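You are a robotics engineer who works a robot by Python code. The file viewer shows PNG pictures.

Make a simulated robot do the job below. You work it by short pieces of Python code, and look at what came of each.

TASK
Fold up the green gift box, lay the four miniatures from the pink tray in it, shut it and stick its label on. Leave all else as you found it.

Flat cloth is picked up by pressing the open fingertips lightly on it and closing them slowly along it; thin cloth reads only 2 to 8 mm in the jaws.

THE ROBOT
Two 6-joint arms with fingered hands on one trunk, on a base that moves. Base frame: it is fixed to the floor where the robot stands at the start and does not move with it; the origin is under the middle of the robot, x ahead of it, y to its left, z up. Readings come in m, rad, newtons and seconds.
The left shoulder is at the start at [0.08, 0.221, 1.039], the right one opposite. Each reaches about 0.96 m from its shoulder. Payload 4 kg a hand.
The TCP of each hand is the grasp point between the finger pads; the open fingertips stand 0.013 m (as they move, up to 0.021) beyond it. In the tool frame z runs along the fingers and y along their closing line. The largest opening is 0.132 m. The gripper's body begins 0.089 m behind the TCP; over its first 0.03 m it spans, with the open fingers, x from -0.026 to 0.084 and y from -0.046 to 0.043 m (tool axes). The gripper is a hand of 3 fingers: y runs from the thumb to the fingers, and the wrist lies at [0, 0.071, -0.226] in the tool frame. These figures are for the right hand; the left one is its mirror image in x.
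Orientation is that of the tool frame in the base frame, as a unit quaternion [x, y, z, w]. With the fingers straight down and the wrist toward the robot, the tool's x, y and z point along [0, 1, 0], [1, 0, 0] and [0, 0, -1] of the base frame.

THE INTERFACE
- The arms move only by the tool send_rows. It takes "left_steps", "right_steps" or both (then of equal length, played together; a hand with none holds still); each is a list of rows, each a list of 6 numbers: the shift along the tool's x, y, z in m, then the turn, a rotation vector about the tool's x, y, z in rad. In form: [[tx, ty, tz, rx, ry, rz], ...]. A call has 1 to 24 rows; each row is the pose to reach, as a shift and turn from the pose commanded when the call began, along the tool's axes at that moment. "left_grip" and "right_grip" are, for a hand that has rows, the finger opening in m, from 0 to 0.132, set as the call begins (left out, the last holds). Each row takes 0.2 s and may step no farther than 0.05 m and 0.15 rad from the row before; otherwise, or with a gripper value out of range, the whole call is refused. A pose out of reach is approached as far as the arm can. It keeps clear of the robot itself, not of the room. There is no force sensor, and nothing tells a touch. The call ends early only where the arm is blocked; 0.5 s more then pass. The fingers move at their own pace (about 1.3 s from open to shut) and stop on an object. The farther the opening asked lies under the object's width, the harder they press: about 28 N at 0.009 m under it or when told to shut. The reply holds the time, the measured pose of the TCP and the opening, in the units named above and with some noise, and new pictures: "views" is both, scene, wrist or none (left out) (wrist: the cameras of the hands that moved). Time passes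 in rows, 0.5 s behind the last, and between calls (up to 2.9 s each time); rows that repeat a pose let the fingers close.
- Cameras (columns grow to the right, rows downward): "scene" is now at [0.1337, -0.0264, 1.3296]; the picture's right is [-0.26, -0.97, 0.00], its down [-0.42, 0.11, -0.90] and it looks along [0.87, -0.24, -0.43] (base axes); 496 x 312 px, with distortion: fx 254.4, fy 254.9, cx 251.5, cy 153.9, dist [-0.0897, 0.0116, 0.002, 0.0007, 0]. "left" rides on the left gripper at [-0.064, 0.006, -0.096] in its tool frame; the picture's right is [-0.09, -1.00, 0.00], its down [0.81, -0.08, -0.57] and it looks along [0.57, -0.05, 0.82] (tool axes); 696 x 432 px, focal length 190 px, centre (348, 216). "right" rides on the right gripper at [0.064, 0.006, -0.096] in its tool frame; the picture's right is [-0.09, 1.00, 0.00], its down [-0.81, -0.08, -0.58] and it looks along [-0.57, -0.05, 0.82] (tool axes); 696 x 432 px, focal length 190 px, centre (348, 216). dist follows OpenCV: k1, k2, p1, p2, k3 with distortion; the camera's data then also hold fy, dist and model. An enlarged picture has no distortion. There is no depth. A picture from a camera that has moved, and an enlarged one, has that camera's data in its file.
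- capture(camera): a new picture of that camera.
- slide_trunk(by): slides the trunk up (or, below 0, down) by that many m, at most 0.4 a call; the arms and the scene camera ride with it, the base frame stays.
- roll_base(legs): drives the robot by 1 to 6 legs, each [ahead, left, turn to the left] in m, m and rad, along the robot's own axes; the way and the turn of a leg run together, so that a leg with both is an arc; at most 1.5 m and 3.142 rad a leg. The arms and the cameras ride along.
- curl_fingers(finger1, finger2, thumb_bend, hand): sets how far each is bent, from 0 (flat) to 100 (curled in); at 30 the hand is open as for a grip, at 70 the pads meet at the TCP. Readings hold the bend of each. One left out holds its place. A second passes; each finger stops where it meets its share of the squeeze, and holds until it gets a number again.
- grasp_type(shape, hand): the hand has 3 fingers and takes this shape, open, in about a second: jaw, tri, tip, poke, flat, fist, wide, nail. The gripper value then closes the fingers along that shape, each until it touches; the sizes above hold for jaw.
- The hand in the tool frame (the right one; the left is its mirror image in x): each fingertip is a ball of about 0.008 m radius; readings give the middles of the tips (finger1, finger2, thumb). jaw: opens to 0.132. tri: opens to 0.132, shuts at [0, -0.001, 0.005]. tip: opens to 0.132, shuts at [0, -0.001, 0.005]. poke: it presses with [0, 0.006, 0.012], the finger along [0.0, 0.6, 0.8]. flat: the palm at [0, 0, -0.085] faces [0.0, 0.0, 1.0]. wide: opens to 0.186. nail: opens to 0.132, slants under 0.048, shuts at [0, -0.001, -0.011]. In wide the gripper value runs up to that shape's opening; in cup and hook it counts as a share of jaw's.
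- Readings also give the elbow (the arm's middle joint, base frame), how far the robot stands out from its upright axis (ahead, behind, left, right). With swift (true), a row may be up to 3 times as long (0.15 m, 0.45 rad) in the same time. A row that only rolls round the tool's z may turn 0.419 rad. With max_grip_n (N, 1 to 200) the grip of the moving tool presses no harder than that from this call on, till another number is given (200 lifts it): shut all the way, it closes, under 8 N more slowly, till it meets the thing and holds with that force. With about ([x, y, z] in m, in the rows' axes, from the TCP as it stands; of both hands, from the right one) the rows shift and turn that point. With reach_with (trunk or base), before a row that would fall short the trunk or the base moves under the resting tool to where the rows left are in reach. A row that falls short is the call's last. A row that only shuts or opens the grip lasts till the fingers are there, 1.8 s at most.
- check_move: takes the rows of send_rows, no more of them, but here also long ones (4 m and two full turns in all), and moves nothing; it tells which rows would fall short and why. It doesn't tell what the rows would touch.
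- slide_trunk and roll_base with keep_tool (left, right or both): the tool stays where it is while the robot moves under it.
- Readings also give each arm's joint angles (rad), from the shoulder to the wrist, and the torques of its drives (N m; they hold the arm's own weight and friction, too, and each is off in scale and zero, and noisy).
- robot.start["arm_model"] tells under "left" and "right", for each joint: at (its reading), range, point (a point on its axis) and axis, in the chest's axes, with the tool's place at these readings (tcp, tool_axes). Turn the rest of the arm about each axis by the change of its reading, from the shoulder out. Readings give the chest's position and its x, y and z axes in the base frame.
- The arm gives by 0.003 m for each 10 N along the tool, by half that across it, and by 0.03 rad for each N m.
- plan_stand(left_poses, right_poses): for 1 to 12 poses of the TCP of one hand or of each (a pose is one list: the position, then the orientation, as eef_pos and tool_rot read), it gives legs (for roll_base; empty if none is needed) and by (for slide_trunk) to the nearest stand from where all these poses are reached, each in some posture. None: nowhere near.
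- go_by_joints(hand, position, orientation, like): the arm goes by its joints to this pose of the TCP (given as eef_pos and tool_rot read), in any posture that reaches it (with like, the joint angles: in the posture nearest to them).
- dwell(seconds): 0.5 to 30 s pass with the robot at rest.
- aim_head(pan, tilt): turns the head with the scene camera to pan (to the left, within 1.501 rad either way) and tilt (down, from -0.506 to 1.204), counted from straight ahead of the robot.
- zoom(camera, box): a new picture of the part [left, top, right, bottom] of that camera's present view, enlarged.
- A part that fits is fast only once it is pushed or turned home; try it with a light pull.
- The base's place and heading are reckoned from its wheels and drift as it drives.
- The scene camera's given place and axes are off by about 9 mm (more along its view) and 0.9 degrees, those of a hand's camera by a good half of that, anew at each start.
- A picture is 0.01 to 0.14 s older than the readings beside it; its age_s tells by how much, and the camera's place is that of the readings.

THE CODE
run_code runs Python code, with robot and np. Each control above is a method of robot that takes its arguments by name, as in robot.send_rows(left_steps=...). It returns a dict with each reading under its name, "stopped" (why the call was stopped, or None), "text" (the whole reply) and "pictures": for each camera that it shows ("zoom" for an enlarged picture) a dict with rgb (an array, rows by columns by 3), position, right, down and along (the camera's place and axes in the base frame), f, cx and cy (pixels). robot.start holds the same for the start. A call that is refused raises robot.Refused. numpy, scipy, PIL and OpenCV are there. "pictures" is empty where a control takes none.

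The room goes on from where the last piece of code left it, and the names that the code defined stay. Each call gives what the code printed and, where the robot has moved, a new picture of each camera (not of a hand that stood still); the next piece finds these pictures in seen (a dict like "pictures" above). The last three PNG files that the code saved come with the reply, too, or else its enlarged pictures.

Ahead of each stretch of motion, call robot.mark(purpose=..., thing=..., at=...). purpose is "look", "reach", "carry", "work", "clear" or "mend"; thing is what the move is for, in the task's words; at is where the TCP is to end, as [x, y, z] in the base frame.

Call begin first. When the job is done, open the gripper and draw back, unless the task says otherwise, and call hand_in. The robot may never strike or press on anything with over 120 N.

Request:
begin()

```text
The code runs in /workdir/runs/start0.
time: 0.0
left_eef_pos: [0.5735, 0.4012, 0.5089]
left_tool_rot: [0.685, 0.685, 0.224, 0.104]
left_width: 0.1319
left_shape: jaw
left_bend: [30.0, 30.0, 30.0]
left_fingertips: [[-0.0121, 0.0735, 0.0045], [0.0124, 0.0738, 0.0052], [0.0007, -0.0752, 0.0038]]
left_joint angles: [0.3, 0.264, 0.0, 1.573, -0.236, -2.002, -0.321]
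left_joint torques: [-0.04, 13.06, 0.17, 7.35, -0.03, 0.03, -0.09]
left_elbow: [0.2079, 0.2581, 0.6869]
right_eef_pos: [0.2725, -0.2033, 1.0783]
right_tool_rot: [0.708, 0.707, 0.001, 0.0]
right_width: 0.1319
right_shape: jaw
right_bend: [30.0, 30.0, 30.0]
right_fingertips: [[0.0116, 0.0738, 0.0048], [-0.0117, 0.0738, 0.0046], [-0.0004, -0.0753, 0.0041]]
right_joint angles: [-0.065, 1.311, 0.0, 2.272, -0.045, 2.004, 0.03]
right_joint torques: [0.09, 14.55, 0.2, -3.26, -0.08, -0.71, -0.03]
right_elbow: [0.4508, -0.1947, 0.9807]
trunk travel left (down, up): [-0.292, 0.548]
robot x, y, heading: [-0.0025, -0.0002, 0.002]
stands out: [0.654, 0.29, 0.424, 0.296]
chest position: [0.0026, 0.0011, 1.0387]
chest axes: [[1.0, 0.0, -0.0028], [0.0, 1.0, -0.0004], [0.0028, 0.0004, 1.0]]
head pan, tilt: [-0.264, 0.443]
at 0 s; pictures: scene, right, left
```

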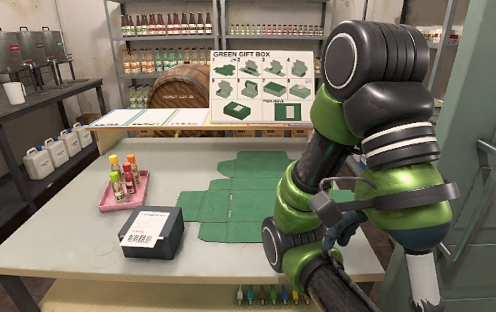

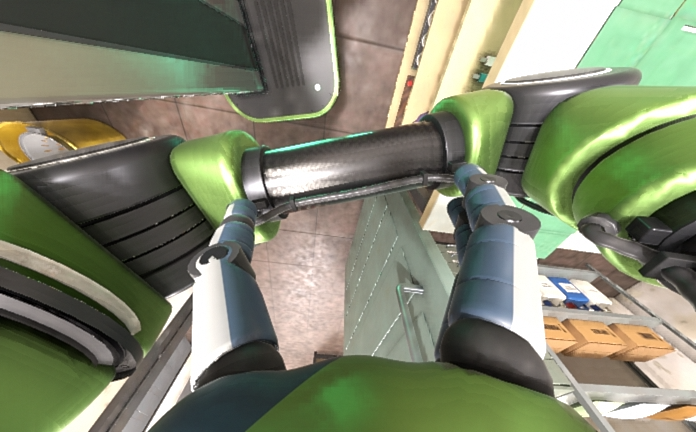

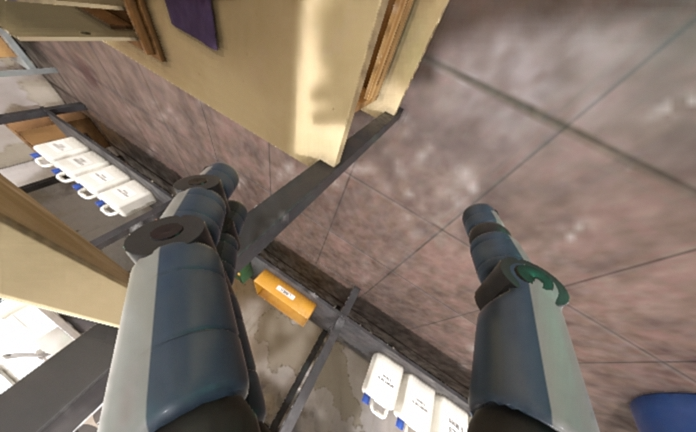

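```python
from PIL import Image
import json
print(robot.start.keys())
print(robot.start['text'] if 'text' in robot.start else '')
print(json.dumps(robot.start['arm_model'],default=lambda o: np.array(o).tolist()))
def z(cam,box,name):
    r=robot.zoom(camera=cam,box=box)
    p=r['pictures']['zoom']
    Image.fromarray(p['rgb']).save(name)
    return p
p=z('scene',[205,45,320,130],'a.png')
print({k:v for k,v in p.items() if k!='rgb'}, p['rgb'].shape)
p=z('scene',[165,140,315,250],'b.png')
p=z('scene',[85,145,205,265],'c.png')
```

```text
dict_keys(['stopped', 'text', 'time', 'left_eef_pos', 'left_tool_rot', 'left_width', 'left_shape', 'left_bend', 'left_fingertips', 'left_joint angles', 'left_joint torques', 'left_elbow', 'right_eef_pos', 'right_tool_rot', 'right_width', 'right_shape', 'right_bend', 'right_fingertips', 'right_joint angles', 'right_joint torques', 'right_elbow', 'trunk travel left (down, up)', 'robot x, y, heading', 'stands out', 'chest position', 'chest axes', 'head pan, tilt', 'pictures', 'arm_model'])
time: 0.0
left_eef_pos: [0.5735, 0.4012, 0.5089]
left_tool_rot: [0.685, 0.685, 0.224, 0.104]
left_width: 0.1319
left_shape: jaw
left_bend: [30.0, 30.0, 30.0]
left_fingertips: [[-0.0121, 0.0735, 0.0045], [0.0124, 0.0738, 0.0052], [0.0007, -0.0752, 0.0038]]
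left_joint angles: [0.3, 0.264, 0.0, 1.573, -0.236, -2.002, -0.321]
left_joint torques: [-0.04, 13.06, 0.17, 7.35, -0.03, 0.03, -0.09]
left_elbow: [0.2079, 0.2581, 0.6869]
right_eef_pos: [0.2725, -0.2033, 1.0783]
right_tool_rot: [0.708, 0.707, 0.001, 0.0]
right_width: 0.1319
right_shape: jaw
right_bend: [30.0, 30.0, 30.0]
right_fingertips: [[0.0116, 0.0738, 0.0048], [-0.0117, 0.0738, 0.0046], [-0.0004, -0.0753, 0.0041]]
right_joint angles: [-0.065, 1.311, 0.0, 2.272, -0.045, 2.004, 0.03]
right_joint torques: [0.09, 14.55, 0.2, -3.26, -0.08, -0.71, -0.03]
right_elbow: [0.4508, -0.1947, 0.9807]
trunk travel left (down, up): [-0.292, 0.548]
robot x, y, heading: [-0.0025, -0.0002, 0.002]
stands out: [0.654, 0.29, 0.424, 0.296]
chest position: [0.0026, 0.0011, 1.0387]
chest axes: [[1.0, 0.0, -0.0028], [0.0, 1.0, -0.0004], [0.0028, 0.0004, 1.0]]
head pan, tilt: [-0.264, 0.443]
{"left": {"at": [0.29985, 0.26354, 0.0, 1.57272, -0.23492, -2.00224, -0.32184], "range": [[-1.8675, 1.8675], [-1.15192, 2.16421], [0.0, 0.0], [0.03491, 2.56563], [-2.86234, 2.86234], [-2.00713, 2.00713], [-3.00197, 3.00197]], "point": [[0.0768, 0.2203, 0.1041], [0.0771, 0.2204, 0.0004], [0.1054, 0.2291, -0.1081], [0.2064, 0.2602, -0.3513], [0.3168, 0.2943, -0.3589], [0.5311, 0.3606, -0.2973], [0.5154, 0.3712, -0.3647]], "axis": [[-0.0028, -0.0004, 1.0], [0.2953, -0.9554, 0.0004], [0.0, 0.0, 0.0], [0.2953, -0.9554, 0.0004], [-0.9212, -0.2848, -0.2649], [0.3461, -0.911, -0.224], [0.2239, -0.1517, 0.9627]], "slides": [false, false, false, false, false, false, false], "tcp": [0.5707, 0.4005, -0.527], "tool_axes": [[-0.0401, 0.9855, 0.1646], [0.8899, -0.0397, 0.4544], [0.4544, 0.1647, -0.8754]]}, "right": {"at": [-0.06405, 1.31127, 0.0, 2.27294, -0.04555, 2.00416, 0.03002], "range": [[-1.8675, 1.8675], [-1.15192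, 2.16421], [0.0, 0.0], [0.03491, 2.56563], [-2.86234, 2.86234], [-2.00713, 2.00713], [-3.00197, 3.00197]], "point": [[0.0768, -0.2213, 0.1039], [0.0771, -0.2213, 0.0003], [0.1857, -0.2143, -0.0283], [0.4487, -0.1974, -0.0582], [0.4358, -0.1983, 0.0569], [0.3358, -0.2048, 0.2668], [0.2911, -0.2047, 0.2129]], "axis": [[0.0028, 0.0004, -1.0], [0.0639, -0.998, -0.0002], [0.0, 0.0, 0.0], [0.0639, -0.998, -0.0002], [-0.4299, -0.0278, 0.9024], [0.0229, -0.9995, -0.0198], [-0.6386, 0.0006, -0.7695]], "slides": [false, false, false, false, false, false, false], "tcp": [0.2663, -0.2046, 0.0408], "tool_axes": [[0.0001, 1.0, 0.0007], [1.0, -0.0001, 0.0054], [0.0054, 0.0007, -1.0]]}}
{'position': array([ 0.1337, -0.0264,  1.3296]), 'right': array([-0.2606, -0.9654,  0.0011]), 'down': array([-0.4165,  0.1114, -0.9023]), 'along': array([ 0.871 , -0.2356, -0.4311]), 'f': 903.5, 'cx': 207.8, 'cy': 396.2, 'age_s': 0.03} (312, 496, 3)
at 0 s; pictures: a.png, b.png, c.png
```

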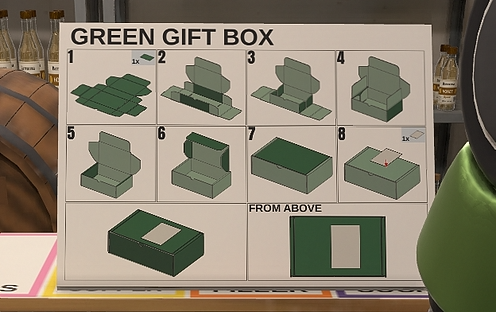

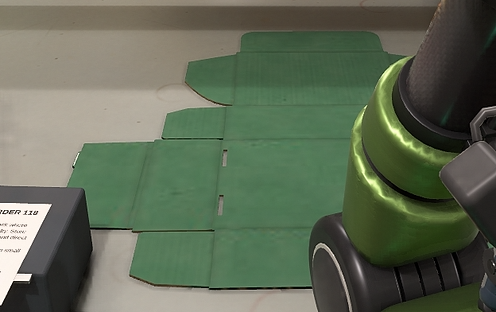

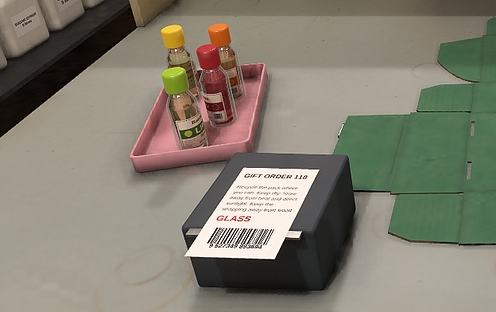

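```python
def zz(cam,box,name,s=2):
    r=robot.zoom(camera=cam,box=box)
    p=r['pictures']['zoom']
    im=Image.fromarray(p['rgb'])
    im.resize((im.width*s,im.height*s),Image.LANCZOS).save(name)
    return p
zz('scene',[208,57,263,95],'a.png')
zz('scene',[258,57,315,95],'b.png')
zz('scene',[208,84,315,126],'c.png')
```

```text
at 0 s; pictures: a.png, b.png, c.png
```

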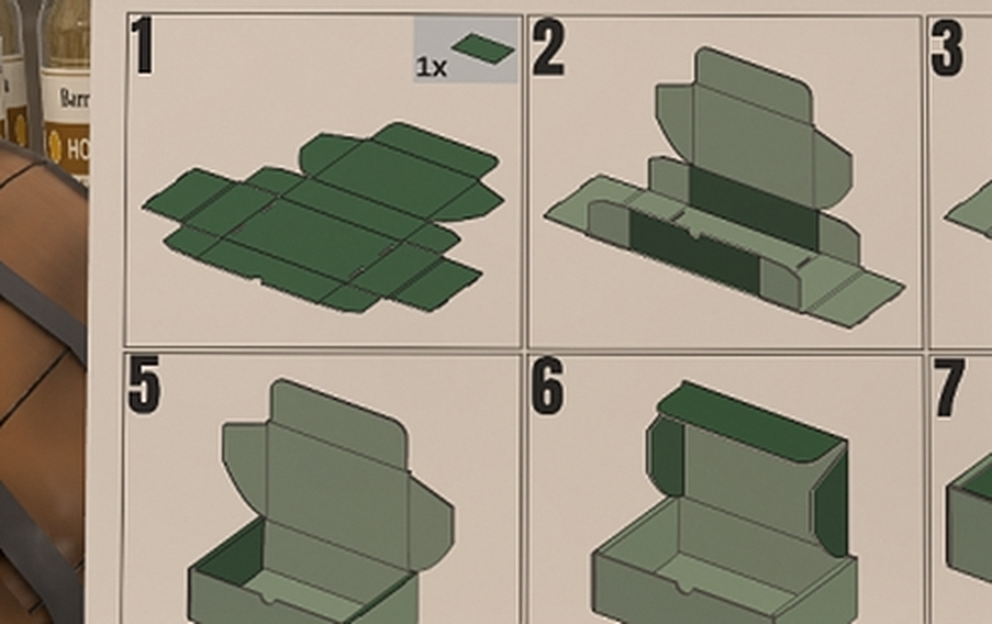

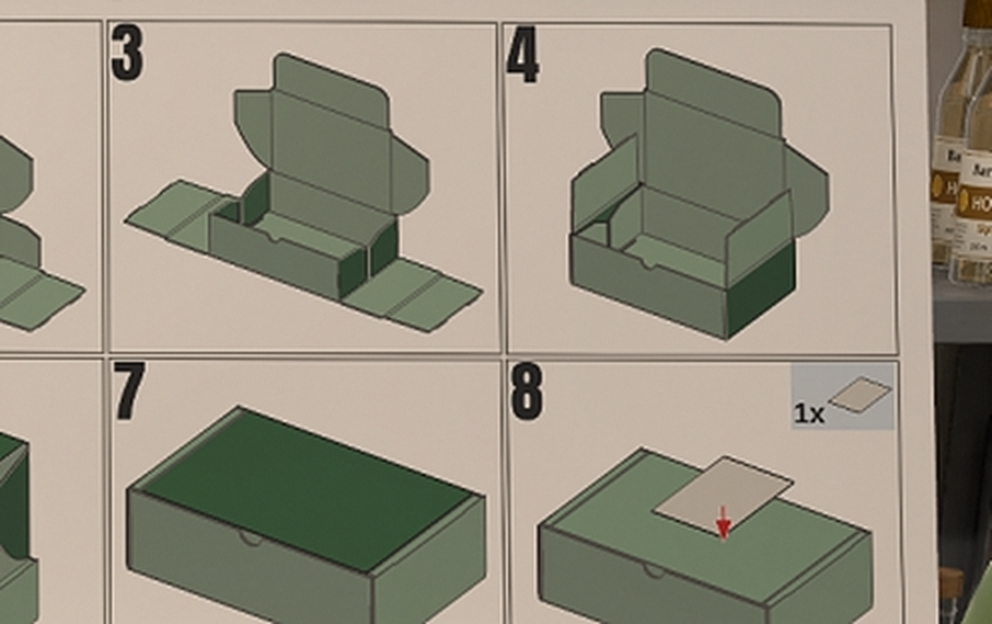

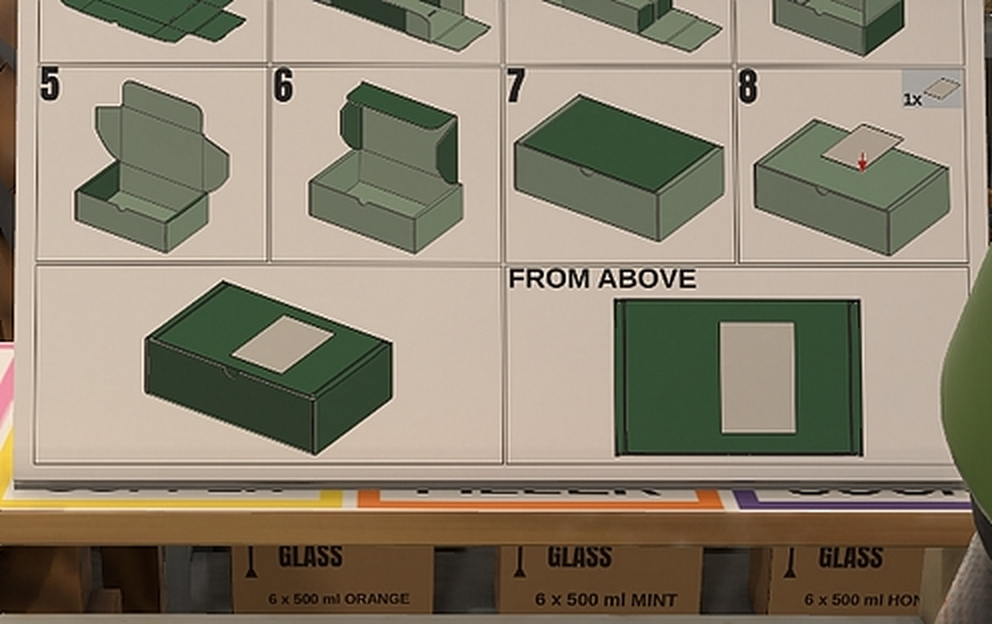

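```python
for c in ['scene','left','right']:
    p=robot.start['pictures'][c]
    print(c,{k:v for k,v in p.items() if k!='rgb'})
im=Image.fromarray(robot.start['pictures']['scene']['rgb']); im.resize((im.width*3,im.height*3),Image.LANCZOS).save('a.png')
pr=zz('right',[380,0,696,200],'b.png')
pl=zz('left',[0,0,480,300],'c.png')
```

```text
scene {'position': array([ 0.1337, -0.0264,  1.3296]), 'right': array([-0.2606, -0.9654,  0.0011]), 'down': array([-0.4165,  0.1114, -0.9023]), 'along': array([ 0.871 , -0.2356, -0.4311]), 'f': 254.4, 'cx': 251.5, 'cy': 153.9, 'fy': 254.9, 'dist': array([-0.0897,  0.0116,  0.002 ,  0.0007,  0.    ]), 'model': 'radial', 'age_s': 0.03}
left {'position': array([0.5365, 0.3217, 0.587 ]), 'right': array([-0.8854, -0.0519, -0.4619]), 'down': array([-0.3574,  0.7115,  0.6051]), 'along': array([ 0.2972,  0.7009, -0.6485]), 'f': 189.7, 'cx': 348.0, 'cy': 216.0, 'age_s': 0.03}
right {'position': array([ 0.2787, -0.141 ,  1.1755]), 'right': array([ 0.9957, -0.0923,  0.0017]), 'down': array([-0.0764, -0.8147,  0.5749]), 'along': array([-0.0517, -0.5726, -0.8182]), 'f': 189.7, 'cx': 348.0, 'cy': 216.0, 'age_s': 0.031}
at 0 s; pictures: a.png, b.png, c.png
```

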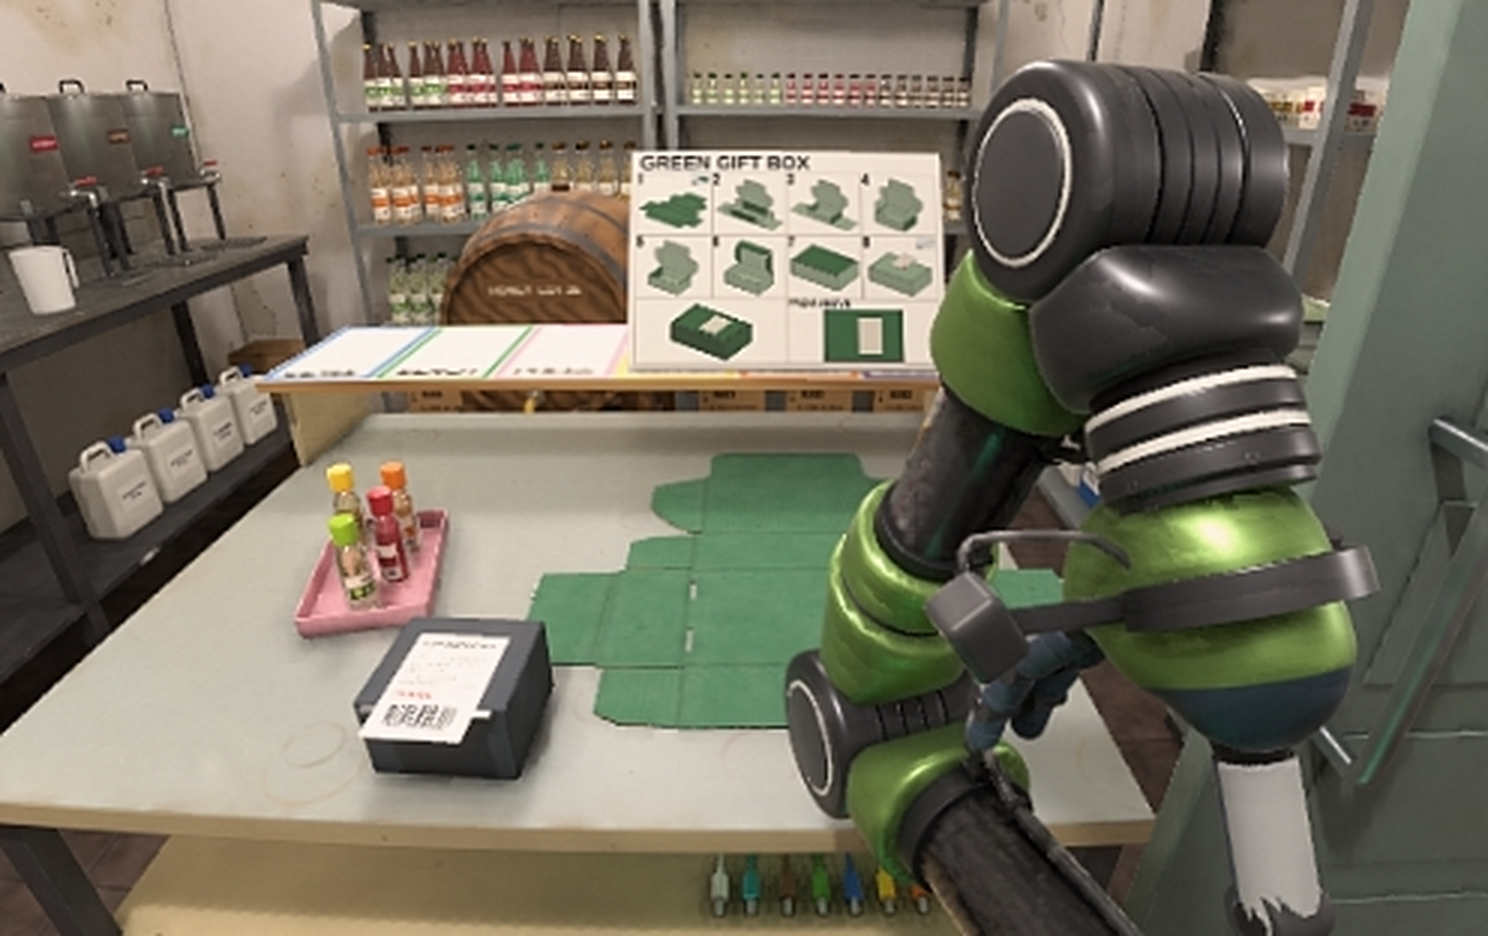

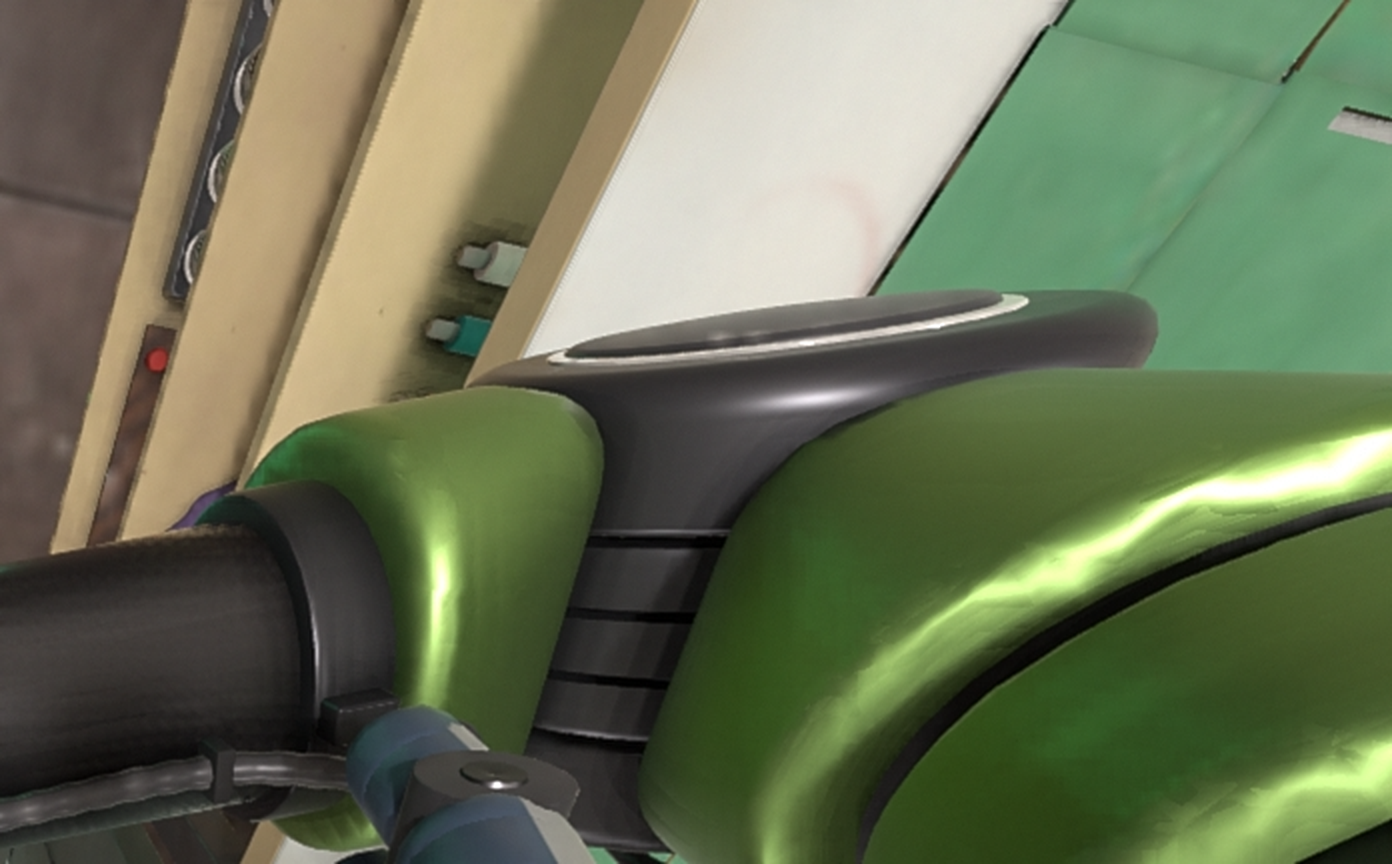

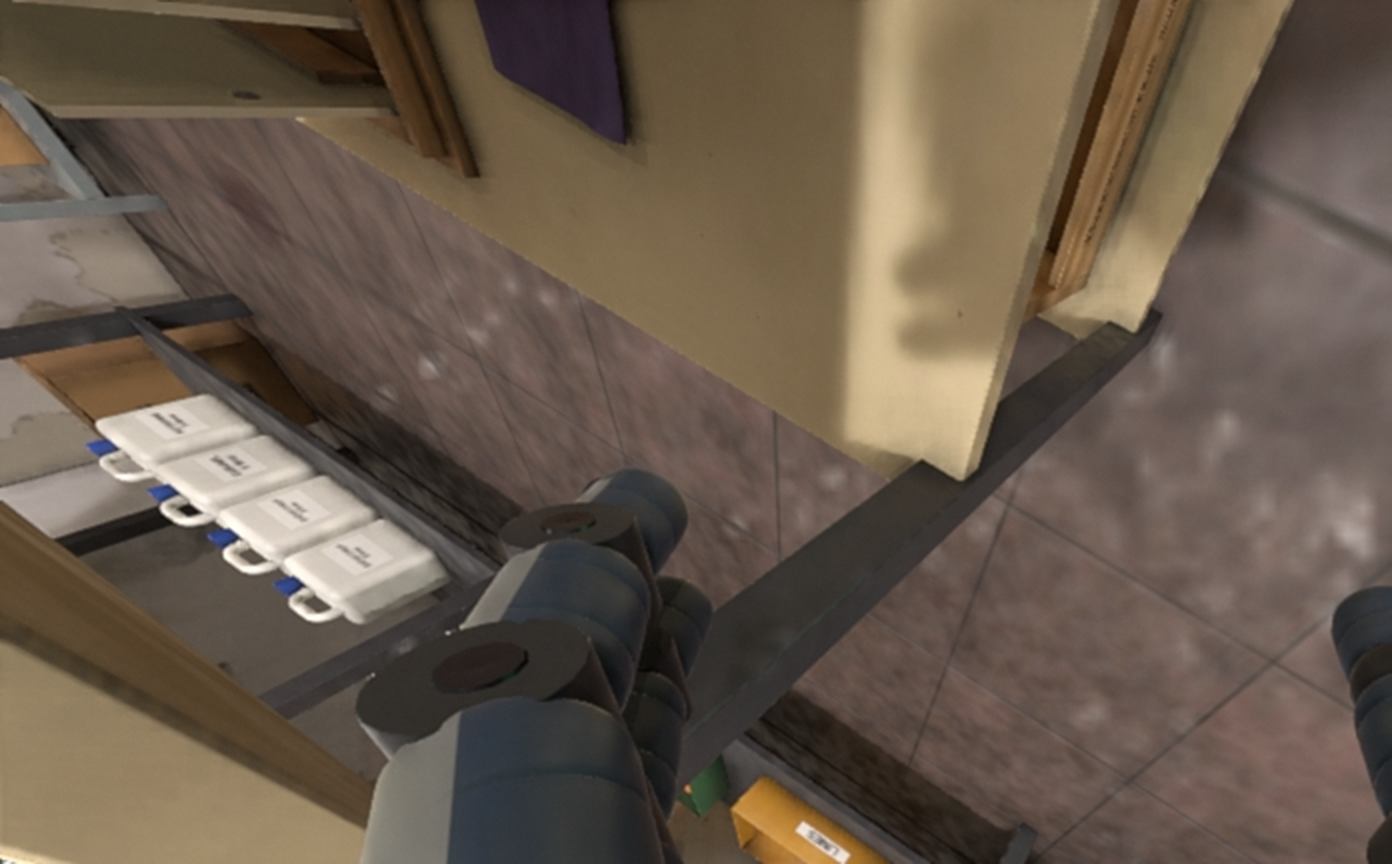

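```python
import cv2
from scipy.spatial.transform import Rotation as Rot
np.set_printoptions(precision=4,suppress=True,linewidth=150)
def ray(p,u,v):
    if 'dist' in p and p.get('dist') is not None:
        K=np.array([[p['f'],0,p['cx']],[0,p.get('fy',p['f']),p['cy']],[0,0,1]])
        x,y=cv2.undistortPoints(np.array([[[u,v]]],float),K,np.array(p['dist'],float))[0,0]
    else:
        x,y=(u-p['cx'])/p['f'],(v-p['cy'])/p['f']
    d=np.array(p['right'])*x+np.array(p['down'])*y+np.array(p['along'])
    return np.array(p['position'],float),d/np.linalg.norm(d)
def onz(p,u,v,z):
    o,d=ray(p,u,v); return o+d*(z-o[2])/d[2]
def tri(*obs):
    A=np.zeros((3,3));b=np.zeros(3);R=[ray(*o) for o in obs]
    for o,d in R:
        M=np.eye(3)-np.outer(d,d);A+=M;b+=M@o
    X=np.linalg.solve(A,b)
    return X,[float(np.linalg.norm(np.cross(X-o,d))) for o,d in R]
def proj(p,X):
    X=np.atleast_2d(X)-np.array(p['position'])
    c=np.c_[X@np.array(p['right']),X@np.array(p['down']),X@np.array(p['along'])]
    if 'dist' in p and p.get('dist') is not None:
        K=np.array([[p['f'],0,p['cx']],[0,p.get('fy',p['f']),p['cy']],[0,0,1]])
        return cv2.projectPoints(c,np.zeros(3),np.zeros(3),K,np.array(p['dist'],float))[0][:,0]
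    return np.c_[c[:,0]/c[:,2]*p['f']+p['cx'],c[:,1]/c[:,2]*p['f']+p['cy']]
ps=robot.zoom(camera='scene',box=[165,140,315,250])['pictures']['zoom']
print(tri((ps,212,230),(pr,1285/2,82/2)))
print(tri((ps,209,288),(pr,1048/2,27/2)))
print(tri((ps,221,214),(pr,1335/2,120/2)))
S=robot.start['pictures']['scene']
for zt in [0.75,0.8,0.85]:
    print(zt,[onz(S,u/3,v/3,zt) for u,v in [(0,800),(600,827),(1150,820),(300,465)]])
```

```text
(array([ 0.7339, -0.1111,  0.8077]), [0.004037041122002445, 0.004037041122002366])
(array([ 0.6361, -0.0923,  0.8221]), [0.004628362385678906, 0.004628362385678705])
(array([ 0.7429, -0.1229,  0.8197]), [0.004236903992893868, 0.004236903992893849])
0.75 [array([0.7654, 0.5612, 0.75  ]), array([ 0.6135, -0.0138,  0.75  ]), array([ 0.4846, -0.4943,  0.75  ]), array([1.5059, 0.4528, 0.75  ])]
0.8 [array([0.7109, 0.5105, 0.8   ]), array([ 0.5721, -0.0149,  0.8   ]), array([ 0.4543, -0.454 ,  0.8   ]), array([1.3875, 0.4115, 0.8   ])]
0.85 [array([0.6564, 0.4599, 0.85  ]), array([ 0.5307, -0.016 ,  0.85  ]), array([ 0.424 , -0.4136,  0.85  ]), array([1.2691, 0.3702, 0.85  ])]
at 0 s; pictures: 010_zoom.png
```

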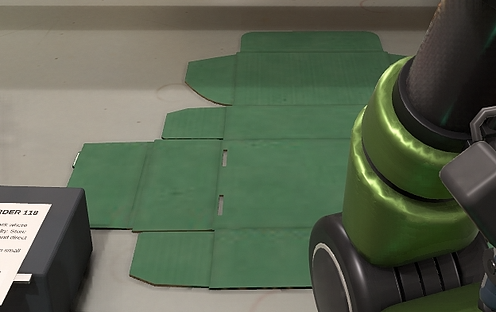

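```python
def rectify(p,z,c,ang,half,res=0.001,name=None,grid=0.05):
    # top view; up in picture = direction ang, centre c
    fx=np.array([np.cos(ang),np.sin(ang)]); ly=np.array([-np.sin(ang),np.cos(ang)])
    hw,hh=half
    W,H=int(2*hw/res),int(2*hh/res)
    U,V=np.meshgrid(np.arange(W),np.arange(H))
    a=hh-V*res; b=hw-U*res
    X=np.stack([c[0]+a*fx[0]+b*ly[0],c[1]+a*fx[1]+b*ly[1],np.full(a.shape,z)],-1).reshape(-1,3)
    D=X-np.array(p['position'])
    cc=np.c_[D@np.array(p['right']),D@np.array(p['down']),D@np.array(p['along'])]
    x=cc[:,0]/cc[:,2];y=cc[:,1]/cc[:,2]
    if p.get('dist') is not None:
        k1,k2,p1,p2,k3=p['dist'];r2=x*x+y*y;s=1+k1*r2+k2*r2**2+k3*r2**3
        x,y=x*s+2*p1*x*y+p2*(r2+2*x*x),y*s+p1*(r2+2*y*y)+2*p2*x*y
    u=x*p['f']+p['cx'];v=y*p.get('fy',p['f'])+p['cy']
    u[cc[:,2]<=0.01]=-1
    im=cv2.remap(np.ascontiguousarray(p['rgb']),u.reshape(H,W).astype('f4'),v.reshape(H,W).astype('f4'),cv2.INTER_CUBIC)
    if grid:
        ov=im.copy()
        for k in np.arange(-20,21):
            t=k*grid
            uu=int(round((hw-t)/res)); vv=int(round((hh-t)/res))
            cv2.line(ov,(uu,0),(uu,H),(255,255,0),1);cv2.line(ov,(0,vv),(W,vv),(255,255,0),1)
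        im=cv2.addWeighted(im,0.8,ov,0.2,0)
        for k in np.arange(-20,21):
            t=k*grid
            uu=int(round((hw-t)/res)); vv=int(round((hh-t)/res))
            cv2.putText(im,'%.2f'%t,(uu-14,12),0,0.35,(255,0,0),1);cv2.putText(im,'%.2f'%t,(0,vv+4),0,0.35,(255,0,0),1)
    if name: Image.fromarray(im).save(name)
    return im
_=rectify(S,0.81,(0,0),-0.26,(0.7,1.5),res=0.002,grid=0.1)
Image.fromarray(_[:620]).resize((1400,1240)).save('a.png')
```

```text
at 0 s; pictures: a.png
```

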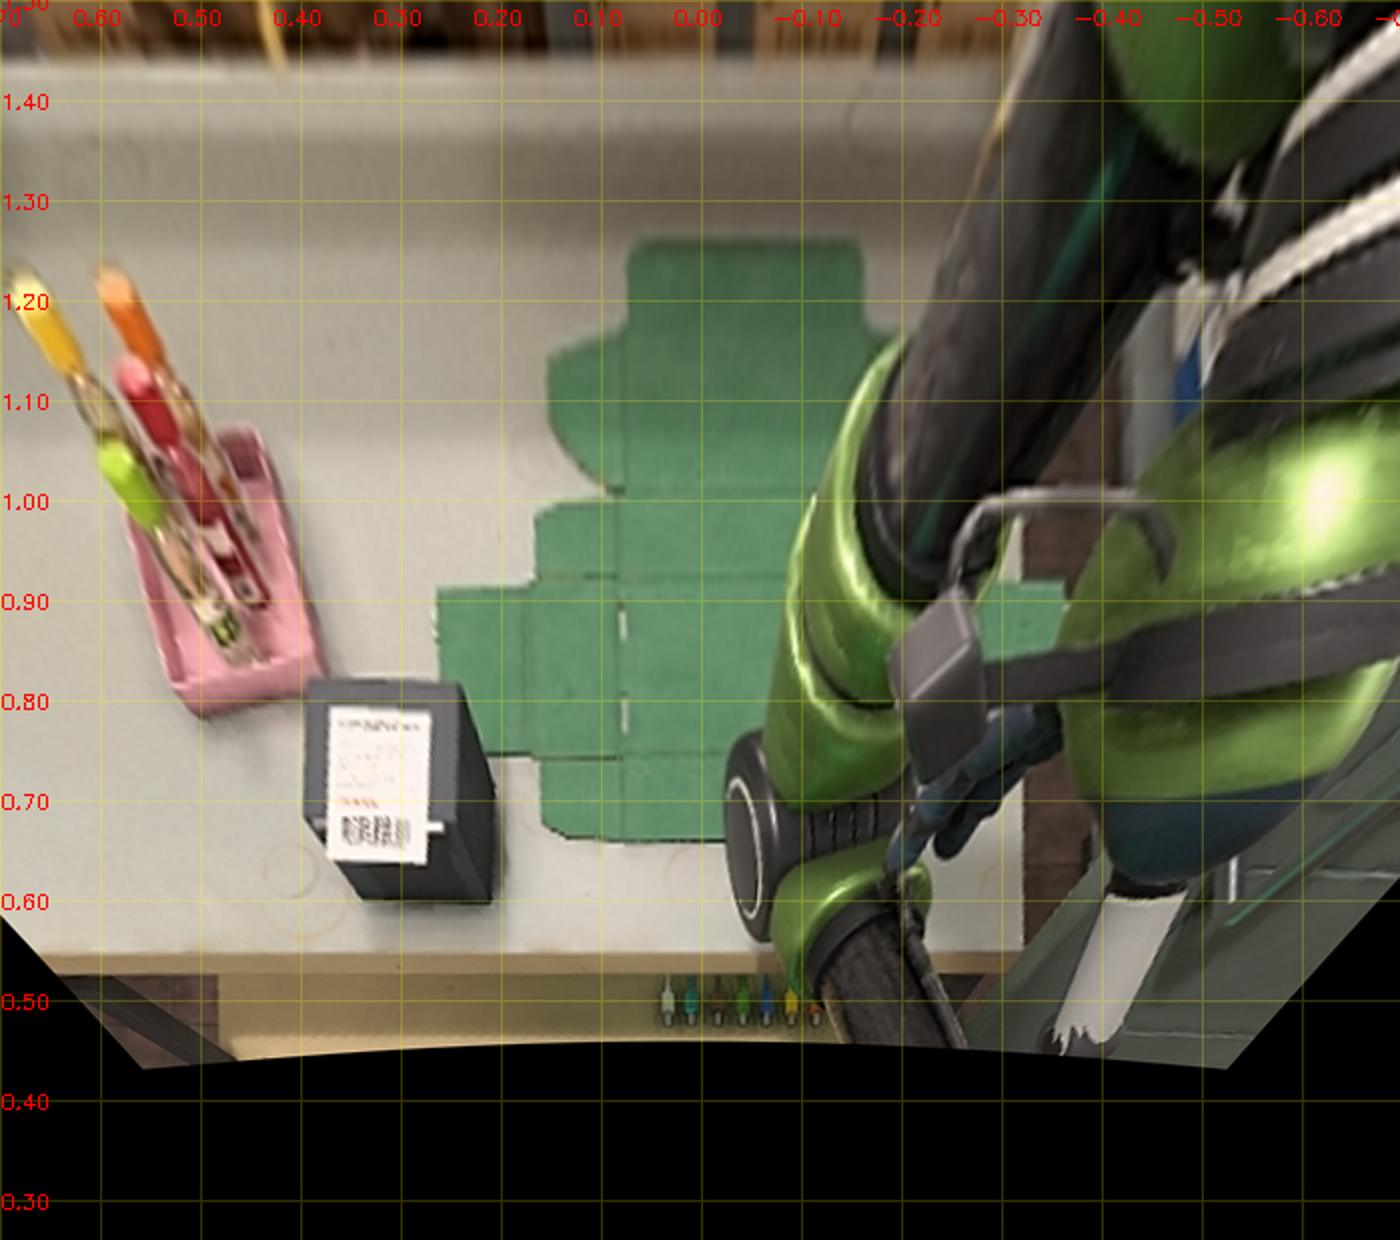

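```python
TH=-0.26
def toT(X):
    X=np.array(X,float);c,s=np.cos(TH),np.sin(TH)
    return np.array([c*X[0]+s*X[1],-s*X[0]+c*X[1],X[2]])
Rr=robot.start['pictures']['right'];Ll=robot.start['pictures']['left']
for uv in [(365,200),(345,300),(344,355),(395,100),(412,25)]:
    X=onz(Rr,*uv,0);print('floor R',uv,X,toT(X))
for uv in [(400,112)]:
    X=onz(Ll,*uv,0);print('floor L',uv,X,toT(X))
print(toT(robot.start['left_eef_pos']))
zz('right',[300,150,696,432],'a.png')
zz('scene',[330,100,496,312],'b.png')
zz('right',[0,0,400,300],'c.png')
```

```text
floor R (365, 200) [ 0.3384 -0.8358  0.    ] [ 0.5418 -0.7207  0.    ]
floor R (345, 300) [ 0.0675 -2.0844  0.    ] [ 0.6011 -1.997   0.    ]
floor R (344, 355) [-0.1023 -3.5984  0.    ] [ 0.8262 -3.5037  0.    ]
floor R (395, 100) [ 0.5217 -0.2388  0.    ] [ 0.5655 -0.0967  0.    ]
floor R (412, 25) [0.5827 0.0413 0.    ] [0.5525 0.1897 0.    ]
floor L (400, 112) [0.6693 0.479  0.    ] [0.5237 0.635  0.    ]
[0.4511 0.5352 0.5089]
at 0 s; pictures: a.png, b.png, c.png
```

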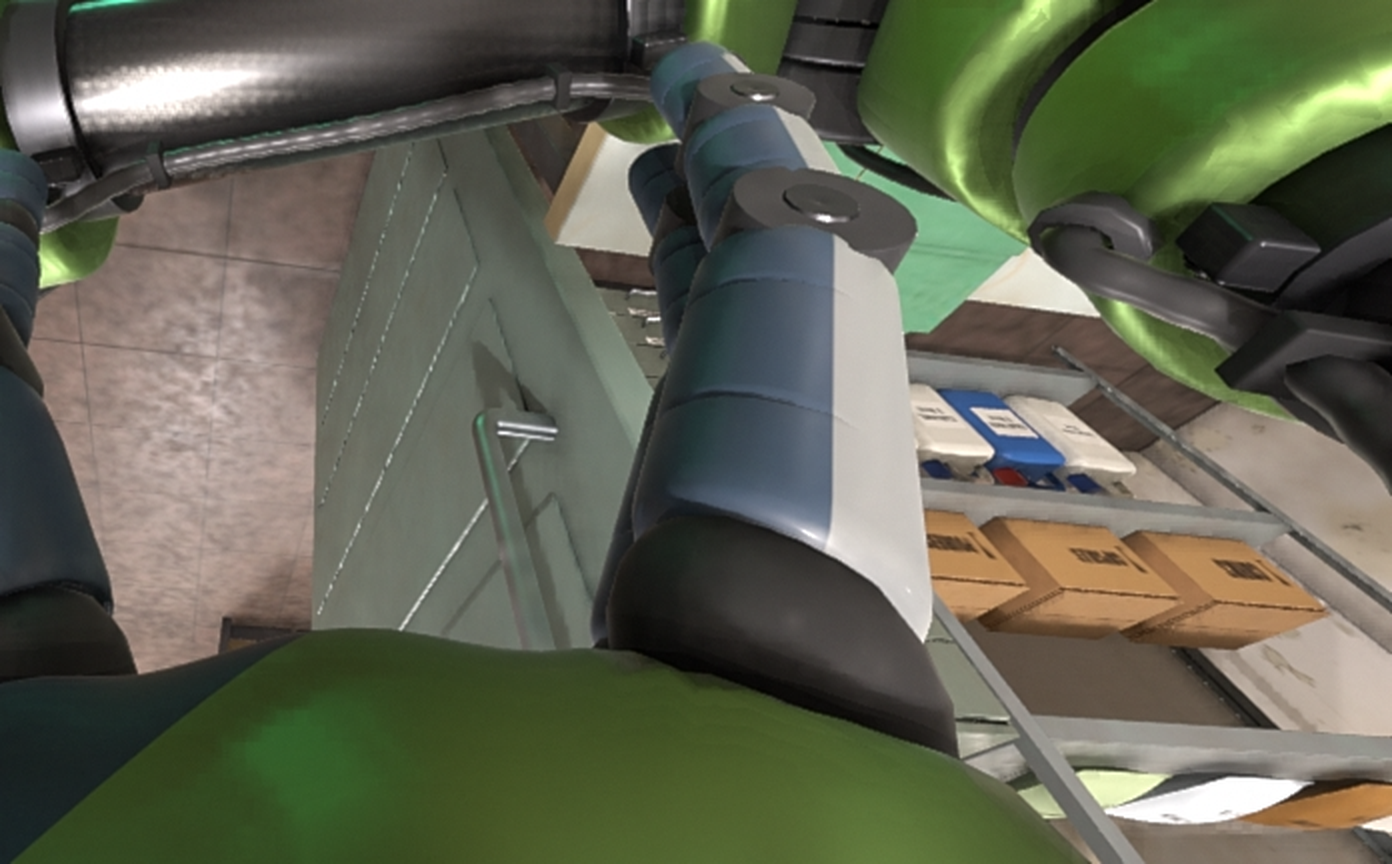

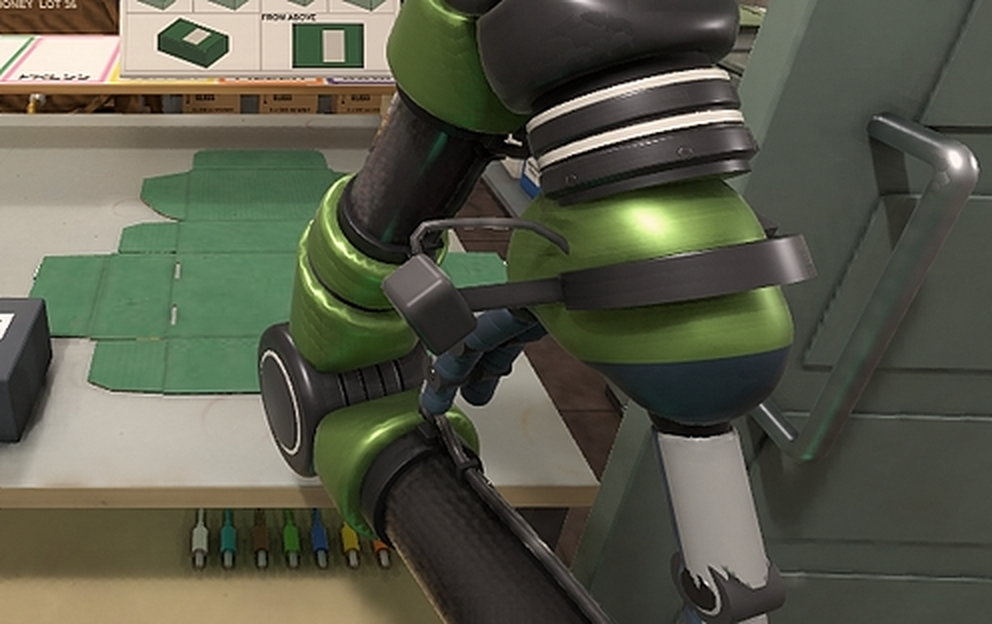

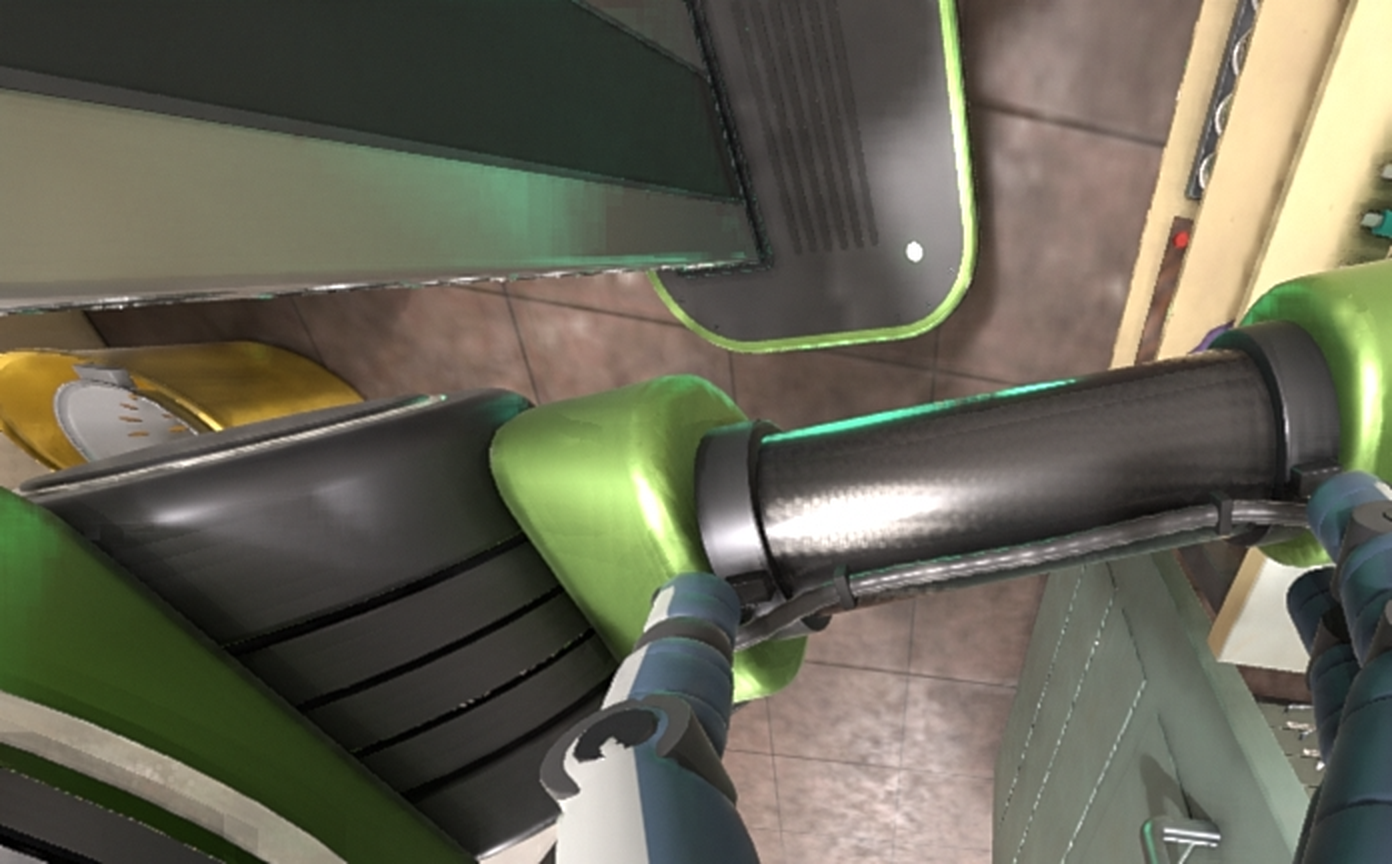

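```python
pa=robot.zoom(camera='right',box=[300,150,696,432])['pictures']['zoom']
pb=robot.zoom(camera='scene',box=[330,100,496,312])['pictures']['zoom']
X,e=tri((pa,485/2,422/2),(pb,803/2,452/2));print('handle bend',X,toT(X),e)
X,e=tri((pa,557/2,243/2),(pb,600/2,487/2));print('table corner?',X,toT(X),e)
# door frame edge: intersect planes
def plane(p,a,b):
    o,d1=ray(p,*a);o,d2=ray(p,*b);n=np.cross(d1,d2);return n/np.linalg.norm(n),o
n1,o1=plane(pa,(510/2,130/2),(655/2,385/2));n2,o2=plane(pb,(560/2,580/2),(790/2,0))
for zq in [0.3,0.8,1.2]:
    A=np.array([n1,n2,[0,0,1]]);X=np.linalg.solve(A,[n1@o1,n2@o2,zq]);print('edge',X,toT(X))
AM=robot.start['arm_model']
JI=[0,1,3,4,5,6]
def fk(side,q,full=False):
    m=AM[side];Rm=np.eye(3);t=np.zeros(3);pts=[];axs=[]
    for i in range(7):
        ax=np.array(m['axis'][i],float);pt=np.array(m['point'][i],float)
        pts.append(Rm@pt+t);axs.append(Rm@ax)
        if i==2: continue
        Ri=Rot.from_rotvec(ax/np.linalg.norm(ax)*(q[i]-m['at'][i])).as_matrix()
        t=t+Rm@(pt-Ri@pt);Rm=Rm@Ri
    p=Rm@np.array(m['tcp'])+t;Rt=Rm@np.array(m['tool_axes']).T
    return (p,Rt,np.array(pts),np.array(axs)) if full else (p,Rt)
for s in ['left','right']:
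    print(fk(s,robot.start[s+'_joint angles']))
    p,Rt,pts,axs=fk(s,np.zeros(7),True);print(s,'zero',p,Rt,pts,axs,sep='\n')
```

```text
handle bend [ 0.358  -0.5132  0.9298] [ 0.4779 -0.4039  0.9298] [0.0008737055756585072, 0.0008737055756587269]
table corner? [ 0.417  -0.4125  0.857 ] [ 0.509  -0.2914  0.857 ] [0.0012897413172801402, 0.001289741317280226]
edge [ 0.3616 -0.3012  0.3   ] [ 0.4269 -0.1981  0.3   ]
edge [ 0.4522 -0.4562  0.8   ] [ 0.5543 -0.3246  0.8   ]
edge [ 0.5247 -0.5803  1.2   ] [ 0.6563 -0.4259  1.2   ]
(array([ 0.5709,  0.401 , -0.5266]), array([[-0.0414,  0.8896,  0.4549],
       [ 0.9852, -0.0393,  0.1665],
       [ 0.166 ,  0.455 , -0.8748]]))
left
zero
[ 0.1705  0.2207 -0.9346]
[[ 0.0001  0.7643  0.6449]
 [ 1.     -0.0004  0.0003]
 [ 0.0005  0.6448 -0.7643]]
[[ 0.0768  0.2203  0.1041]
 [ 0.0771  0.2204  0.0004]
 [ 0.0774  0.2204 -0.1121]
 [ 0.1161  0.2205 -0.3744]
 [ 0.0785  0.2206 -0.4839]
 [ 0.0791  0.2207 -0.7165]
 [ 0.0792  0.2207 -0.7865]]
[[-0.0028 -0.0004  1.    ]
 [-0.0001 -1.     -0.0004]
 [ 0.      0.      0.    ]
 [-0.0001 -1.     -0.0004]
 [-0.0027 -0.0004  0.9999]
 [-0.     -0.9999 -0.0004]
 [-0.0027 -0.0005  1.    ]]
(array([ 0.2664, -0.2045,  0.0409]), array([[-0.0014,  1.    ,  0.004 ],
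       [ 1.    ,  0.0014,  0.0004],
       [ 0.0004,  0.004 , -1.    ]]))
right
zero
[ 0.1706 -0.2209 -0.9348]
[[ 0.0001  0.7643  0.6449]
 [ 1.     -0.0003  0.0002]
 [ 0.0004  0.6449 -0.7643]]
[[ 0.0768 -0.2213  0.1039]
 [ 0.0771 -0.2213  0.0003]
 [ 0.0774 -0.2212 -0.1122]
 [ 0.1161 -0.2211 -0.3746]
 [ 0.0785 -0.2211 -0.4842]
 [ 0.0791 -0.221  -0.7168]
 [ 0.0794 -0.221  -0.7868]]
[[ 0.0028  0.0004 -1.    ]
 [-0.0001 -1.     -0.0004]
 [ 0.      0.      0.    ]
 [-0.0001 -1.     -0.0004]
 [ 0.0028  0.0003 -1.    ]
 [-0.0002 -1.     -0.0004]
 [ 0.0027  0.0003 -1.    ]]
at 0 s; pictures: 014_zoom.png, 015_zoom.png
```

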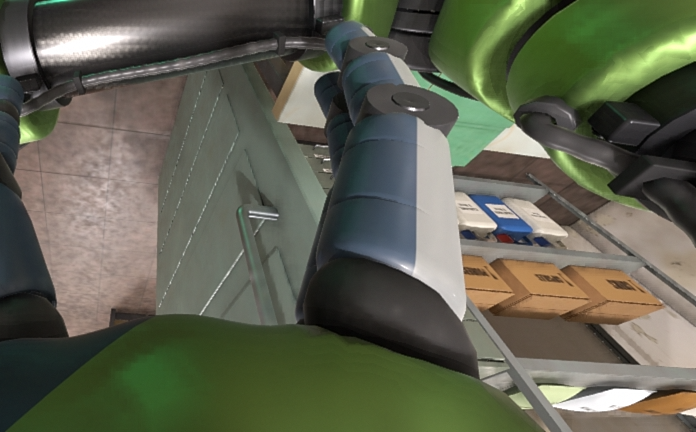

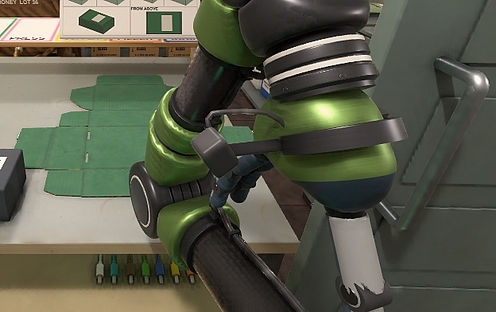

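```python
from scipy.spatial.transform import Slerp
ST=dict(robot.start)
def Rz(t): return Rot.from_rotvec([0,0,t]).as_matrix()
def meas(side,st=None):
    st=st or ST
    return np.array(st[side+'_eef_pos'],float),Rot.from_quat(st[side+'_tool_rot']).as_matrix()
CMD={s:meas(s) for s in ['left','right']}
def chest(st=None):
    st=st or ST
    return np.array(st['chest position'],float),np.array(st['chest axes'],float).T
def fkw(side,q,ch=None,full=False):
    c,C=ch or chest()
    r=fk(side,q,True)
    if full: return c+C@r[0],C@r[1],c+r[2]@C.T,r[3]@C.T
    return c+C@r[0],C@r[1]
LIM=np.array(AM['left']['range'])
def ik(side,P,q0,ch=None,it=60):
    q=np.array(q0,float)
    for _ in range(it):
        p,R,pts,axs=fkw(side,q,ch,True)
        e=np.r_[P[0]-p,Rot.from_matrix(P[1]@R.T).as_rotvec()*0.3]
        if np.linalg.norm(e)<2e-5: break
        J=np.array([np.r_[np.cross(axs[i],p-pts[i]),axs[i]*0.3] for i in JI]).T
        dq=J.T@np.linalg.solve(J@J.T+1e-5*np.eye(6),e)
        m=np.abs(dq).max()
        if m>0.3: dq*=0.3/m
        q[JI]+=dq;q=np.clip(q,LIM[:,0],LIM[:,1])
    return q,float(np.linalg.norm(e))
def margin(q): return float(np.min(np.minimum(q-LIM[:,0],LIM[:,1]-q)[JI]))
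def upd(r):
    global ST
    for k,v in r.items():
        if k!='pictures': ST[k]=v
    return r
def rel(P0,P):
    return list(P0[1].T@(P[0]-P0[0]))+list(Rot.from_matrix(P0[1].T@P[1]).as_rotvec())
def sync(*sides):
    for s in sides or ('left','right'): CMD[s]=meas(s)
def send(L=None,R=None,lg=None,rg=None,views='none',**kw):
    n=max(len(L or []),len(R or []))
    if L: L=list(L)+[L[-1]]*(n-len(L))
    if R: R=list(R)+[R[-1]]*(n-len(R))
    nch=int(np.ceil(n/24)); edges=np.linspace(0,n,nch+1).round().astype(int)
    for i,j in zip(edges[:-1],edges[1:]):
        a=dict(kw)
        if L:
            a['left_steps']=[[float(x) for x in rel(CMD['left'],P)] for P in L[i:j]]
            if lg is not None and i==0: a['left_grip']=float(lg)
        if R:
            a['right_steps']=[[float(x) for x in rel(CMD['right'],P)] for P in R[i:j]]
            if rg is not None and i==0: a['right_grip']=float(rg)
        if j==n and views!='none': a['views']=views
        r=upd(robot.send_rows(**a))
        if r['stopped']:
            print('STOPPED',r['stopped']);print(r['text'])
            if L: sync('left')
            if R: sync('right')
            return r
        if L: CMD['left']=L[j-1]
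        if R: CMD['right']=R[j-1]
    for s,X in (('left',L),('right',R)):
        if X:
            m=meas(s);print(s,'T',toT(m[0]),'err',toT(m[0]-CMD[s][0])*1000,'rot',Rot.from_matrix(m[1]@CMD[s][1].T).as_rotvec(),'w',ST[s+'_width'],'q',np.array(ST[s+'_joint angles']))
    return r
def ease(n):
    t=np.arange(1,n+1)/n
    return 0.5*(t*t*(3-2*t))+0.5*t
def jpath(side,q1,q0=None,v=0.04,w=0.12):
    q0=np.array(ST[side+'_joint angles'] if q0 is None else q0,float);q1=np.array(q1,float)
    for n in range(2,80):
        Ps=[fkw(side,q0)]+[fkw(side,q0+(q1-q0)*t) for t in ease(n)]
        d=np.array([rel(a,b) for a,b in zip(Ps[:-1],Ps[1:])])
        if np.linalg.norm(d[:,:3],axis=1).max()<=v and np.linalg.norm(d[:,3:],axis=1).max()<=w: return Ps[1:]
qLr=[0.1,-0.25,0,2.45,0,-1.7,0]
Ps=jpath('left',qLr)
for P in Ps: print(toT(P[0]),toT(P[0]+P[1]@[0,0.082,0.013]),toT(P[0]+P[1]@[0,0.1,-0.1]))
print(fkw('left',qLr,full=True)[:3])
print(robot.check_move(left_steps=[rel(CMD['left'],P) for P in Ps])['text'])
```

```text
[0.4526 0.5244 0.5183] [0.5275 0.543  0.5488] [0.4923 0.513  0.6535]
[0.4553 0.5079 0.5319] [0.5274 0.5255 0.5691] [0.4835 0.4931 0.6697]
[0.4561 0.4873 0.5518] [0.5239 0.5037 0.5966] [0.4699 0.4692 0.6913]
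[0.4535 0.4639 0.5775] [0.5159 0.4794 0.6301] [0.4514 0.4433 0.7174]
[0.4474 0.4398 0.6075] [0.5034 0.4546 0.667 ] [0.4293 0.418  0.7461]
[0.4384 0.4172 0.6388] [0.4879 0.4317 0.7038] [0.4056 0.3954 0.7746]
[0.4284 0.3983 0.6673] [0.472  0.4128 0.7364] [0.3836 0.3773 0.7998]
[0.4201 0.385  0.6886] [0.4593 0.3998 0.7603] [0.367  0.365  0.8182]
(array([0.5049, 0.2641, 0.6886]), array([[-0.0997,  0.3624,  0.9267],
       [ 0.995 ,  0.0362,  0.0929],
       [ 0.0001,  0.9313, -0.3641]]), array([[0.0797, 0.2214, 1.1425],
       [0.0797, 0.2215, 1.0388],
       [0.052 , 0.2187, 0.9298],
       [0.024 , 0.2159, 0.6662],
       [0.1342, 0.2269, 0.6998],
       [0.3214, 0.2457, 0.8367],
       [0.3548, 0.2491, 0.7752]]))
every row is in reach
left fingertips at the last pose, as now bent (base frame): [[0.537, 0.255, 0.756], [0.534, 0.279, 0.756], [0.481, 0.261, 0.618]]
at 0 s; pictures: scene
```

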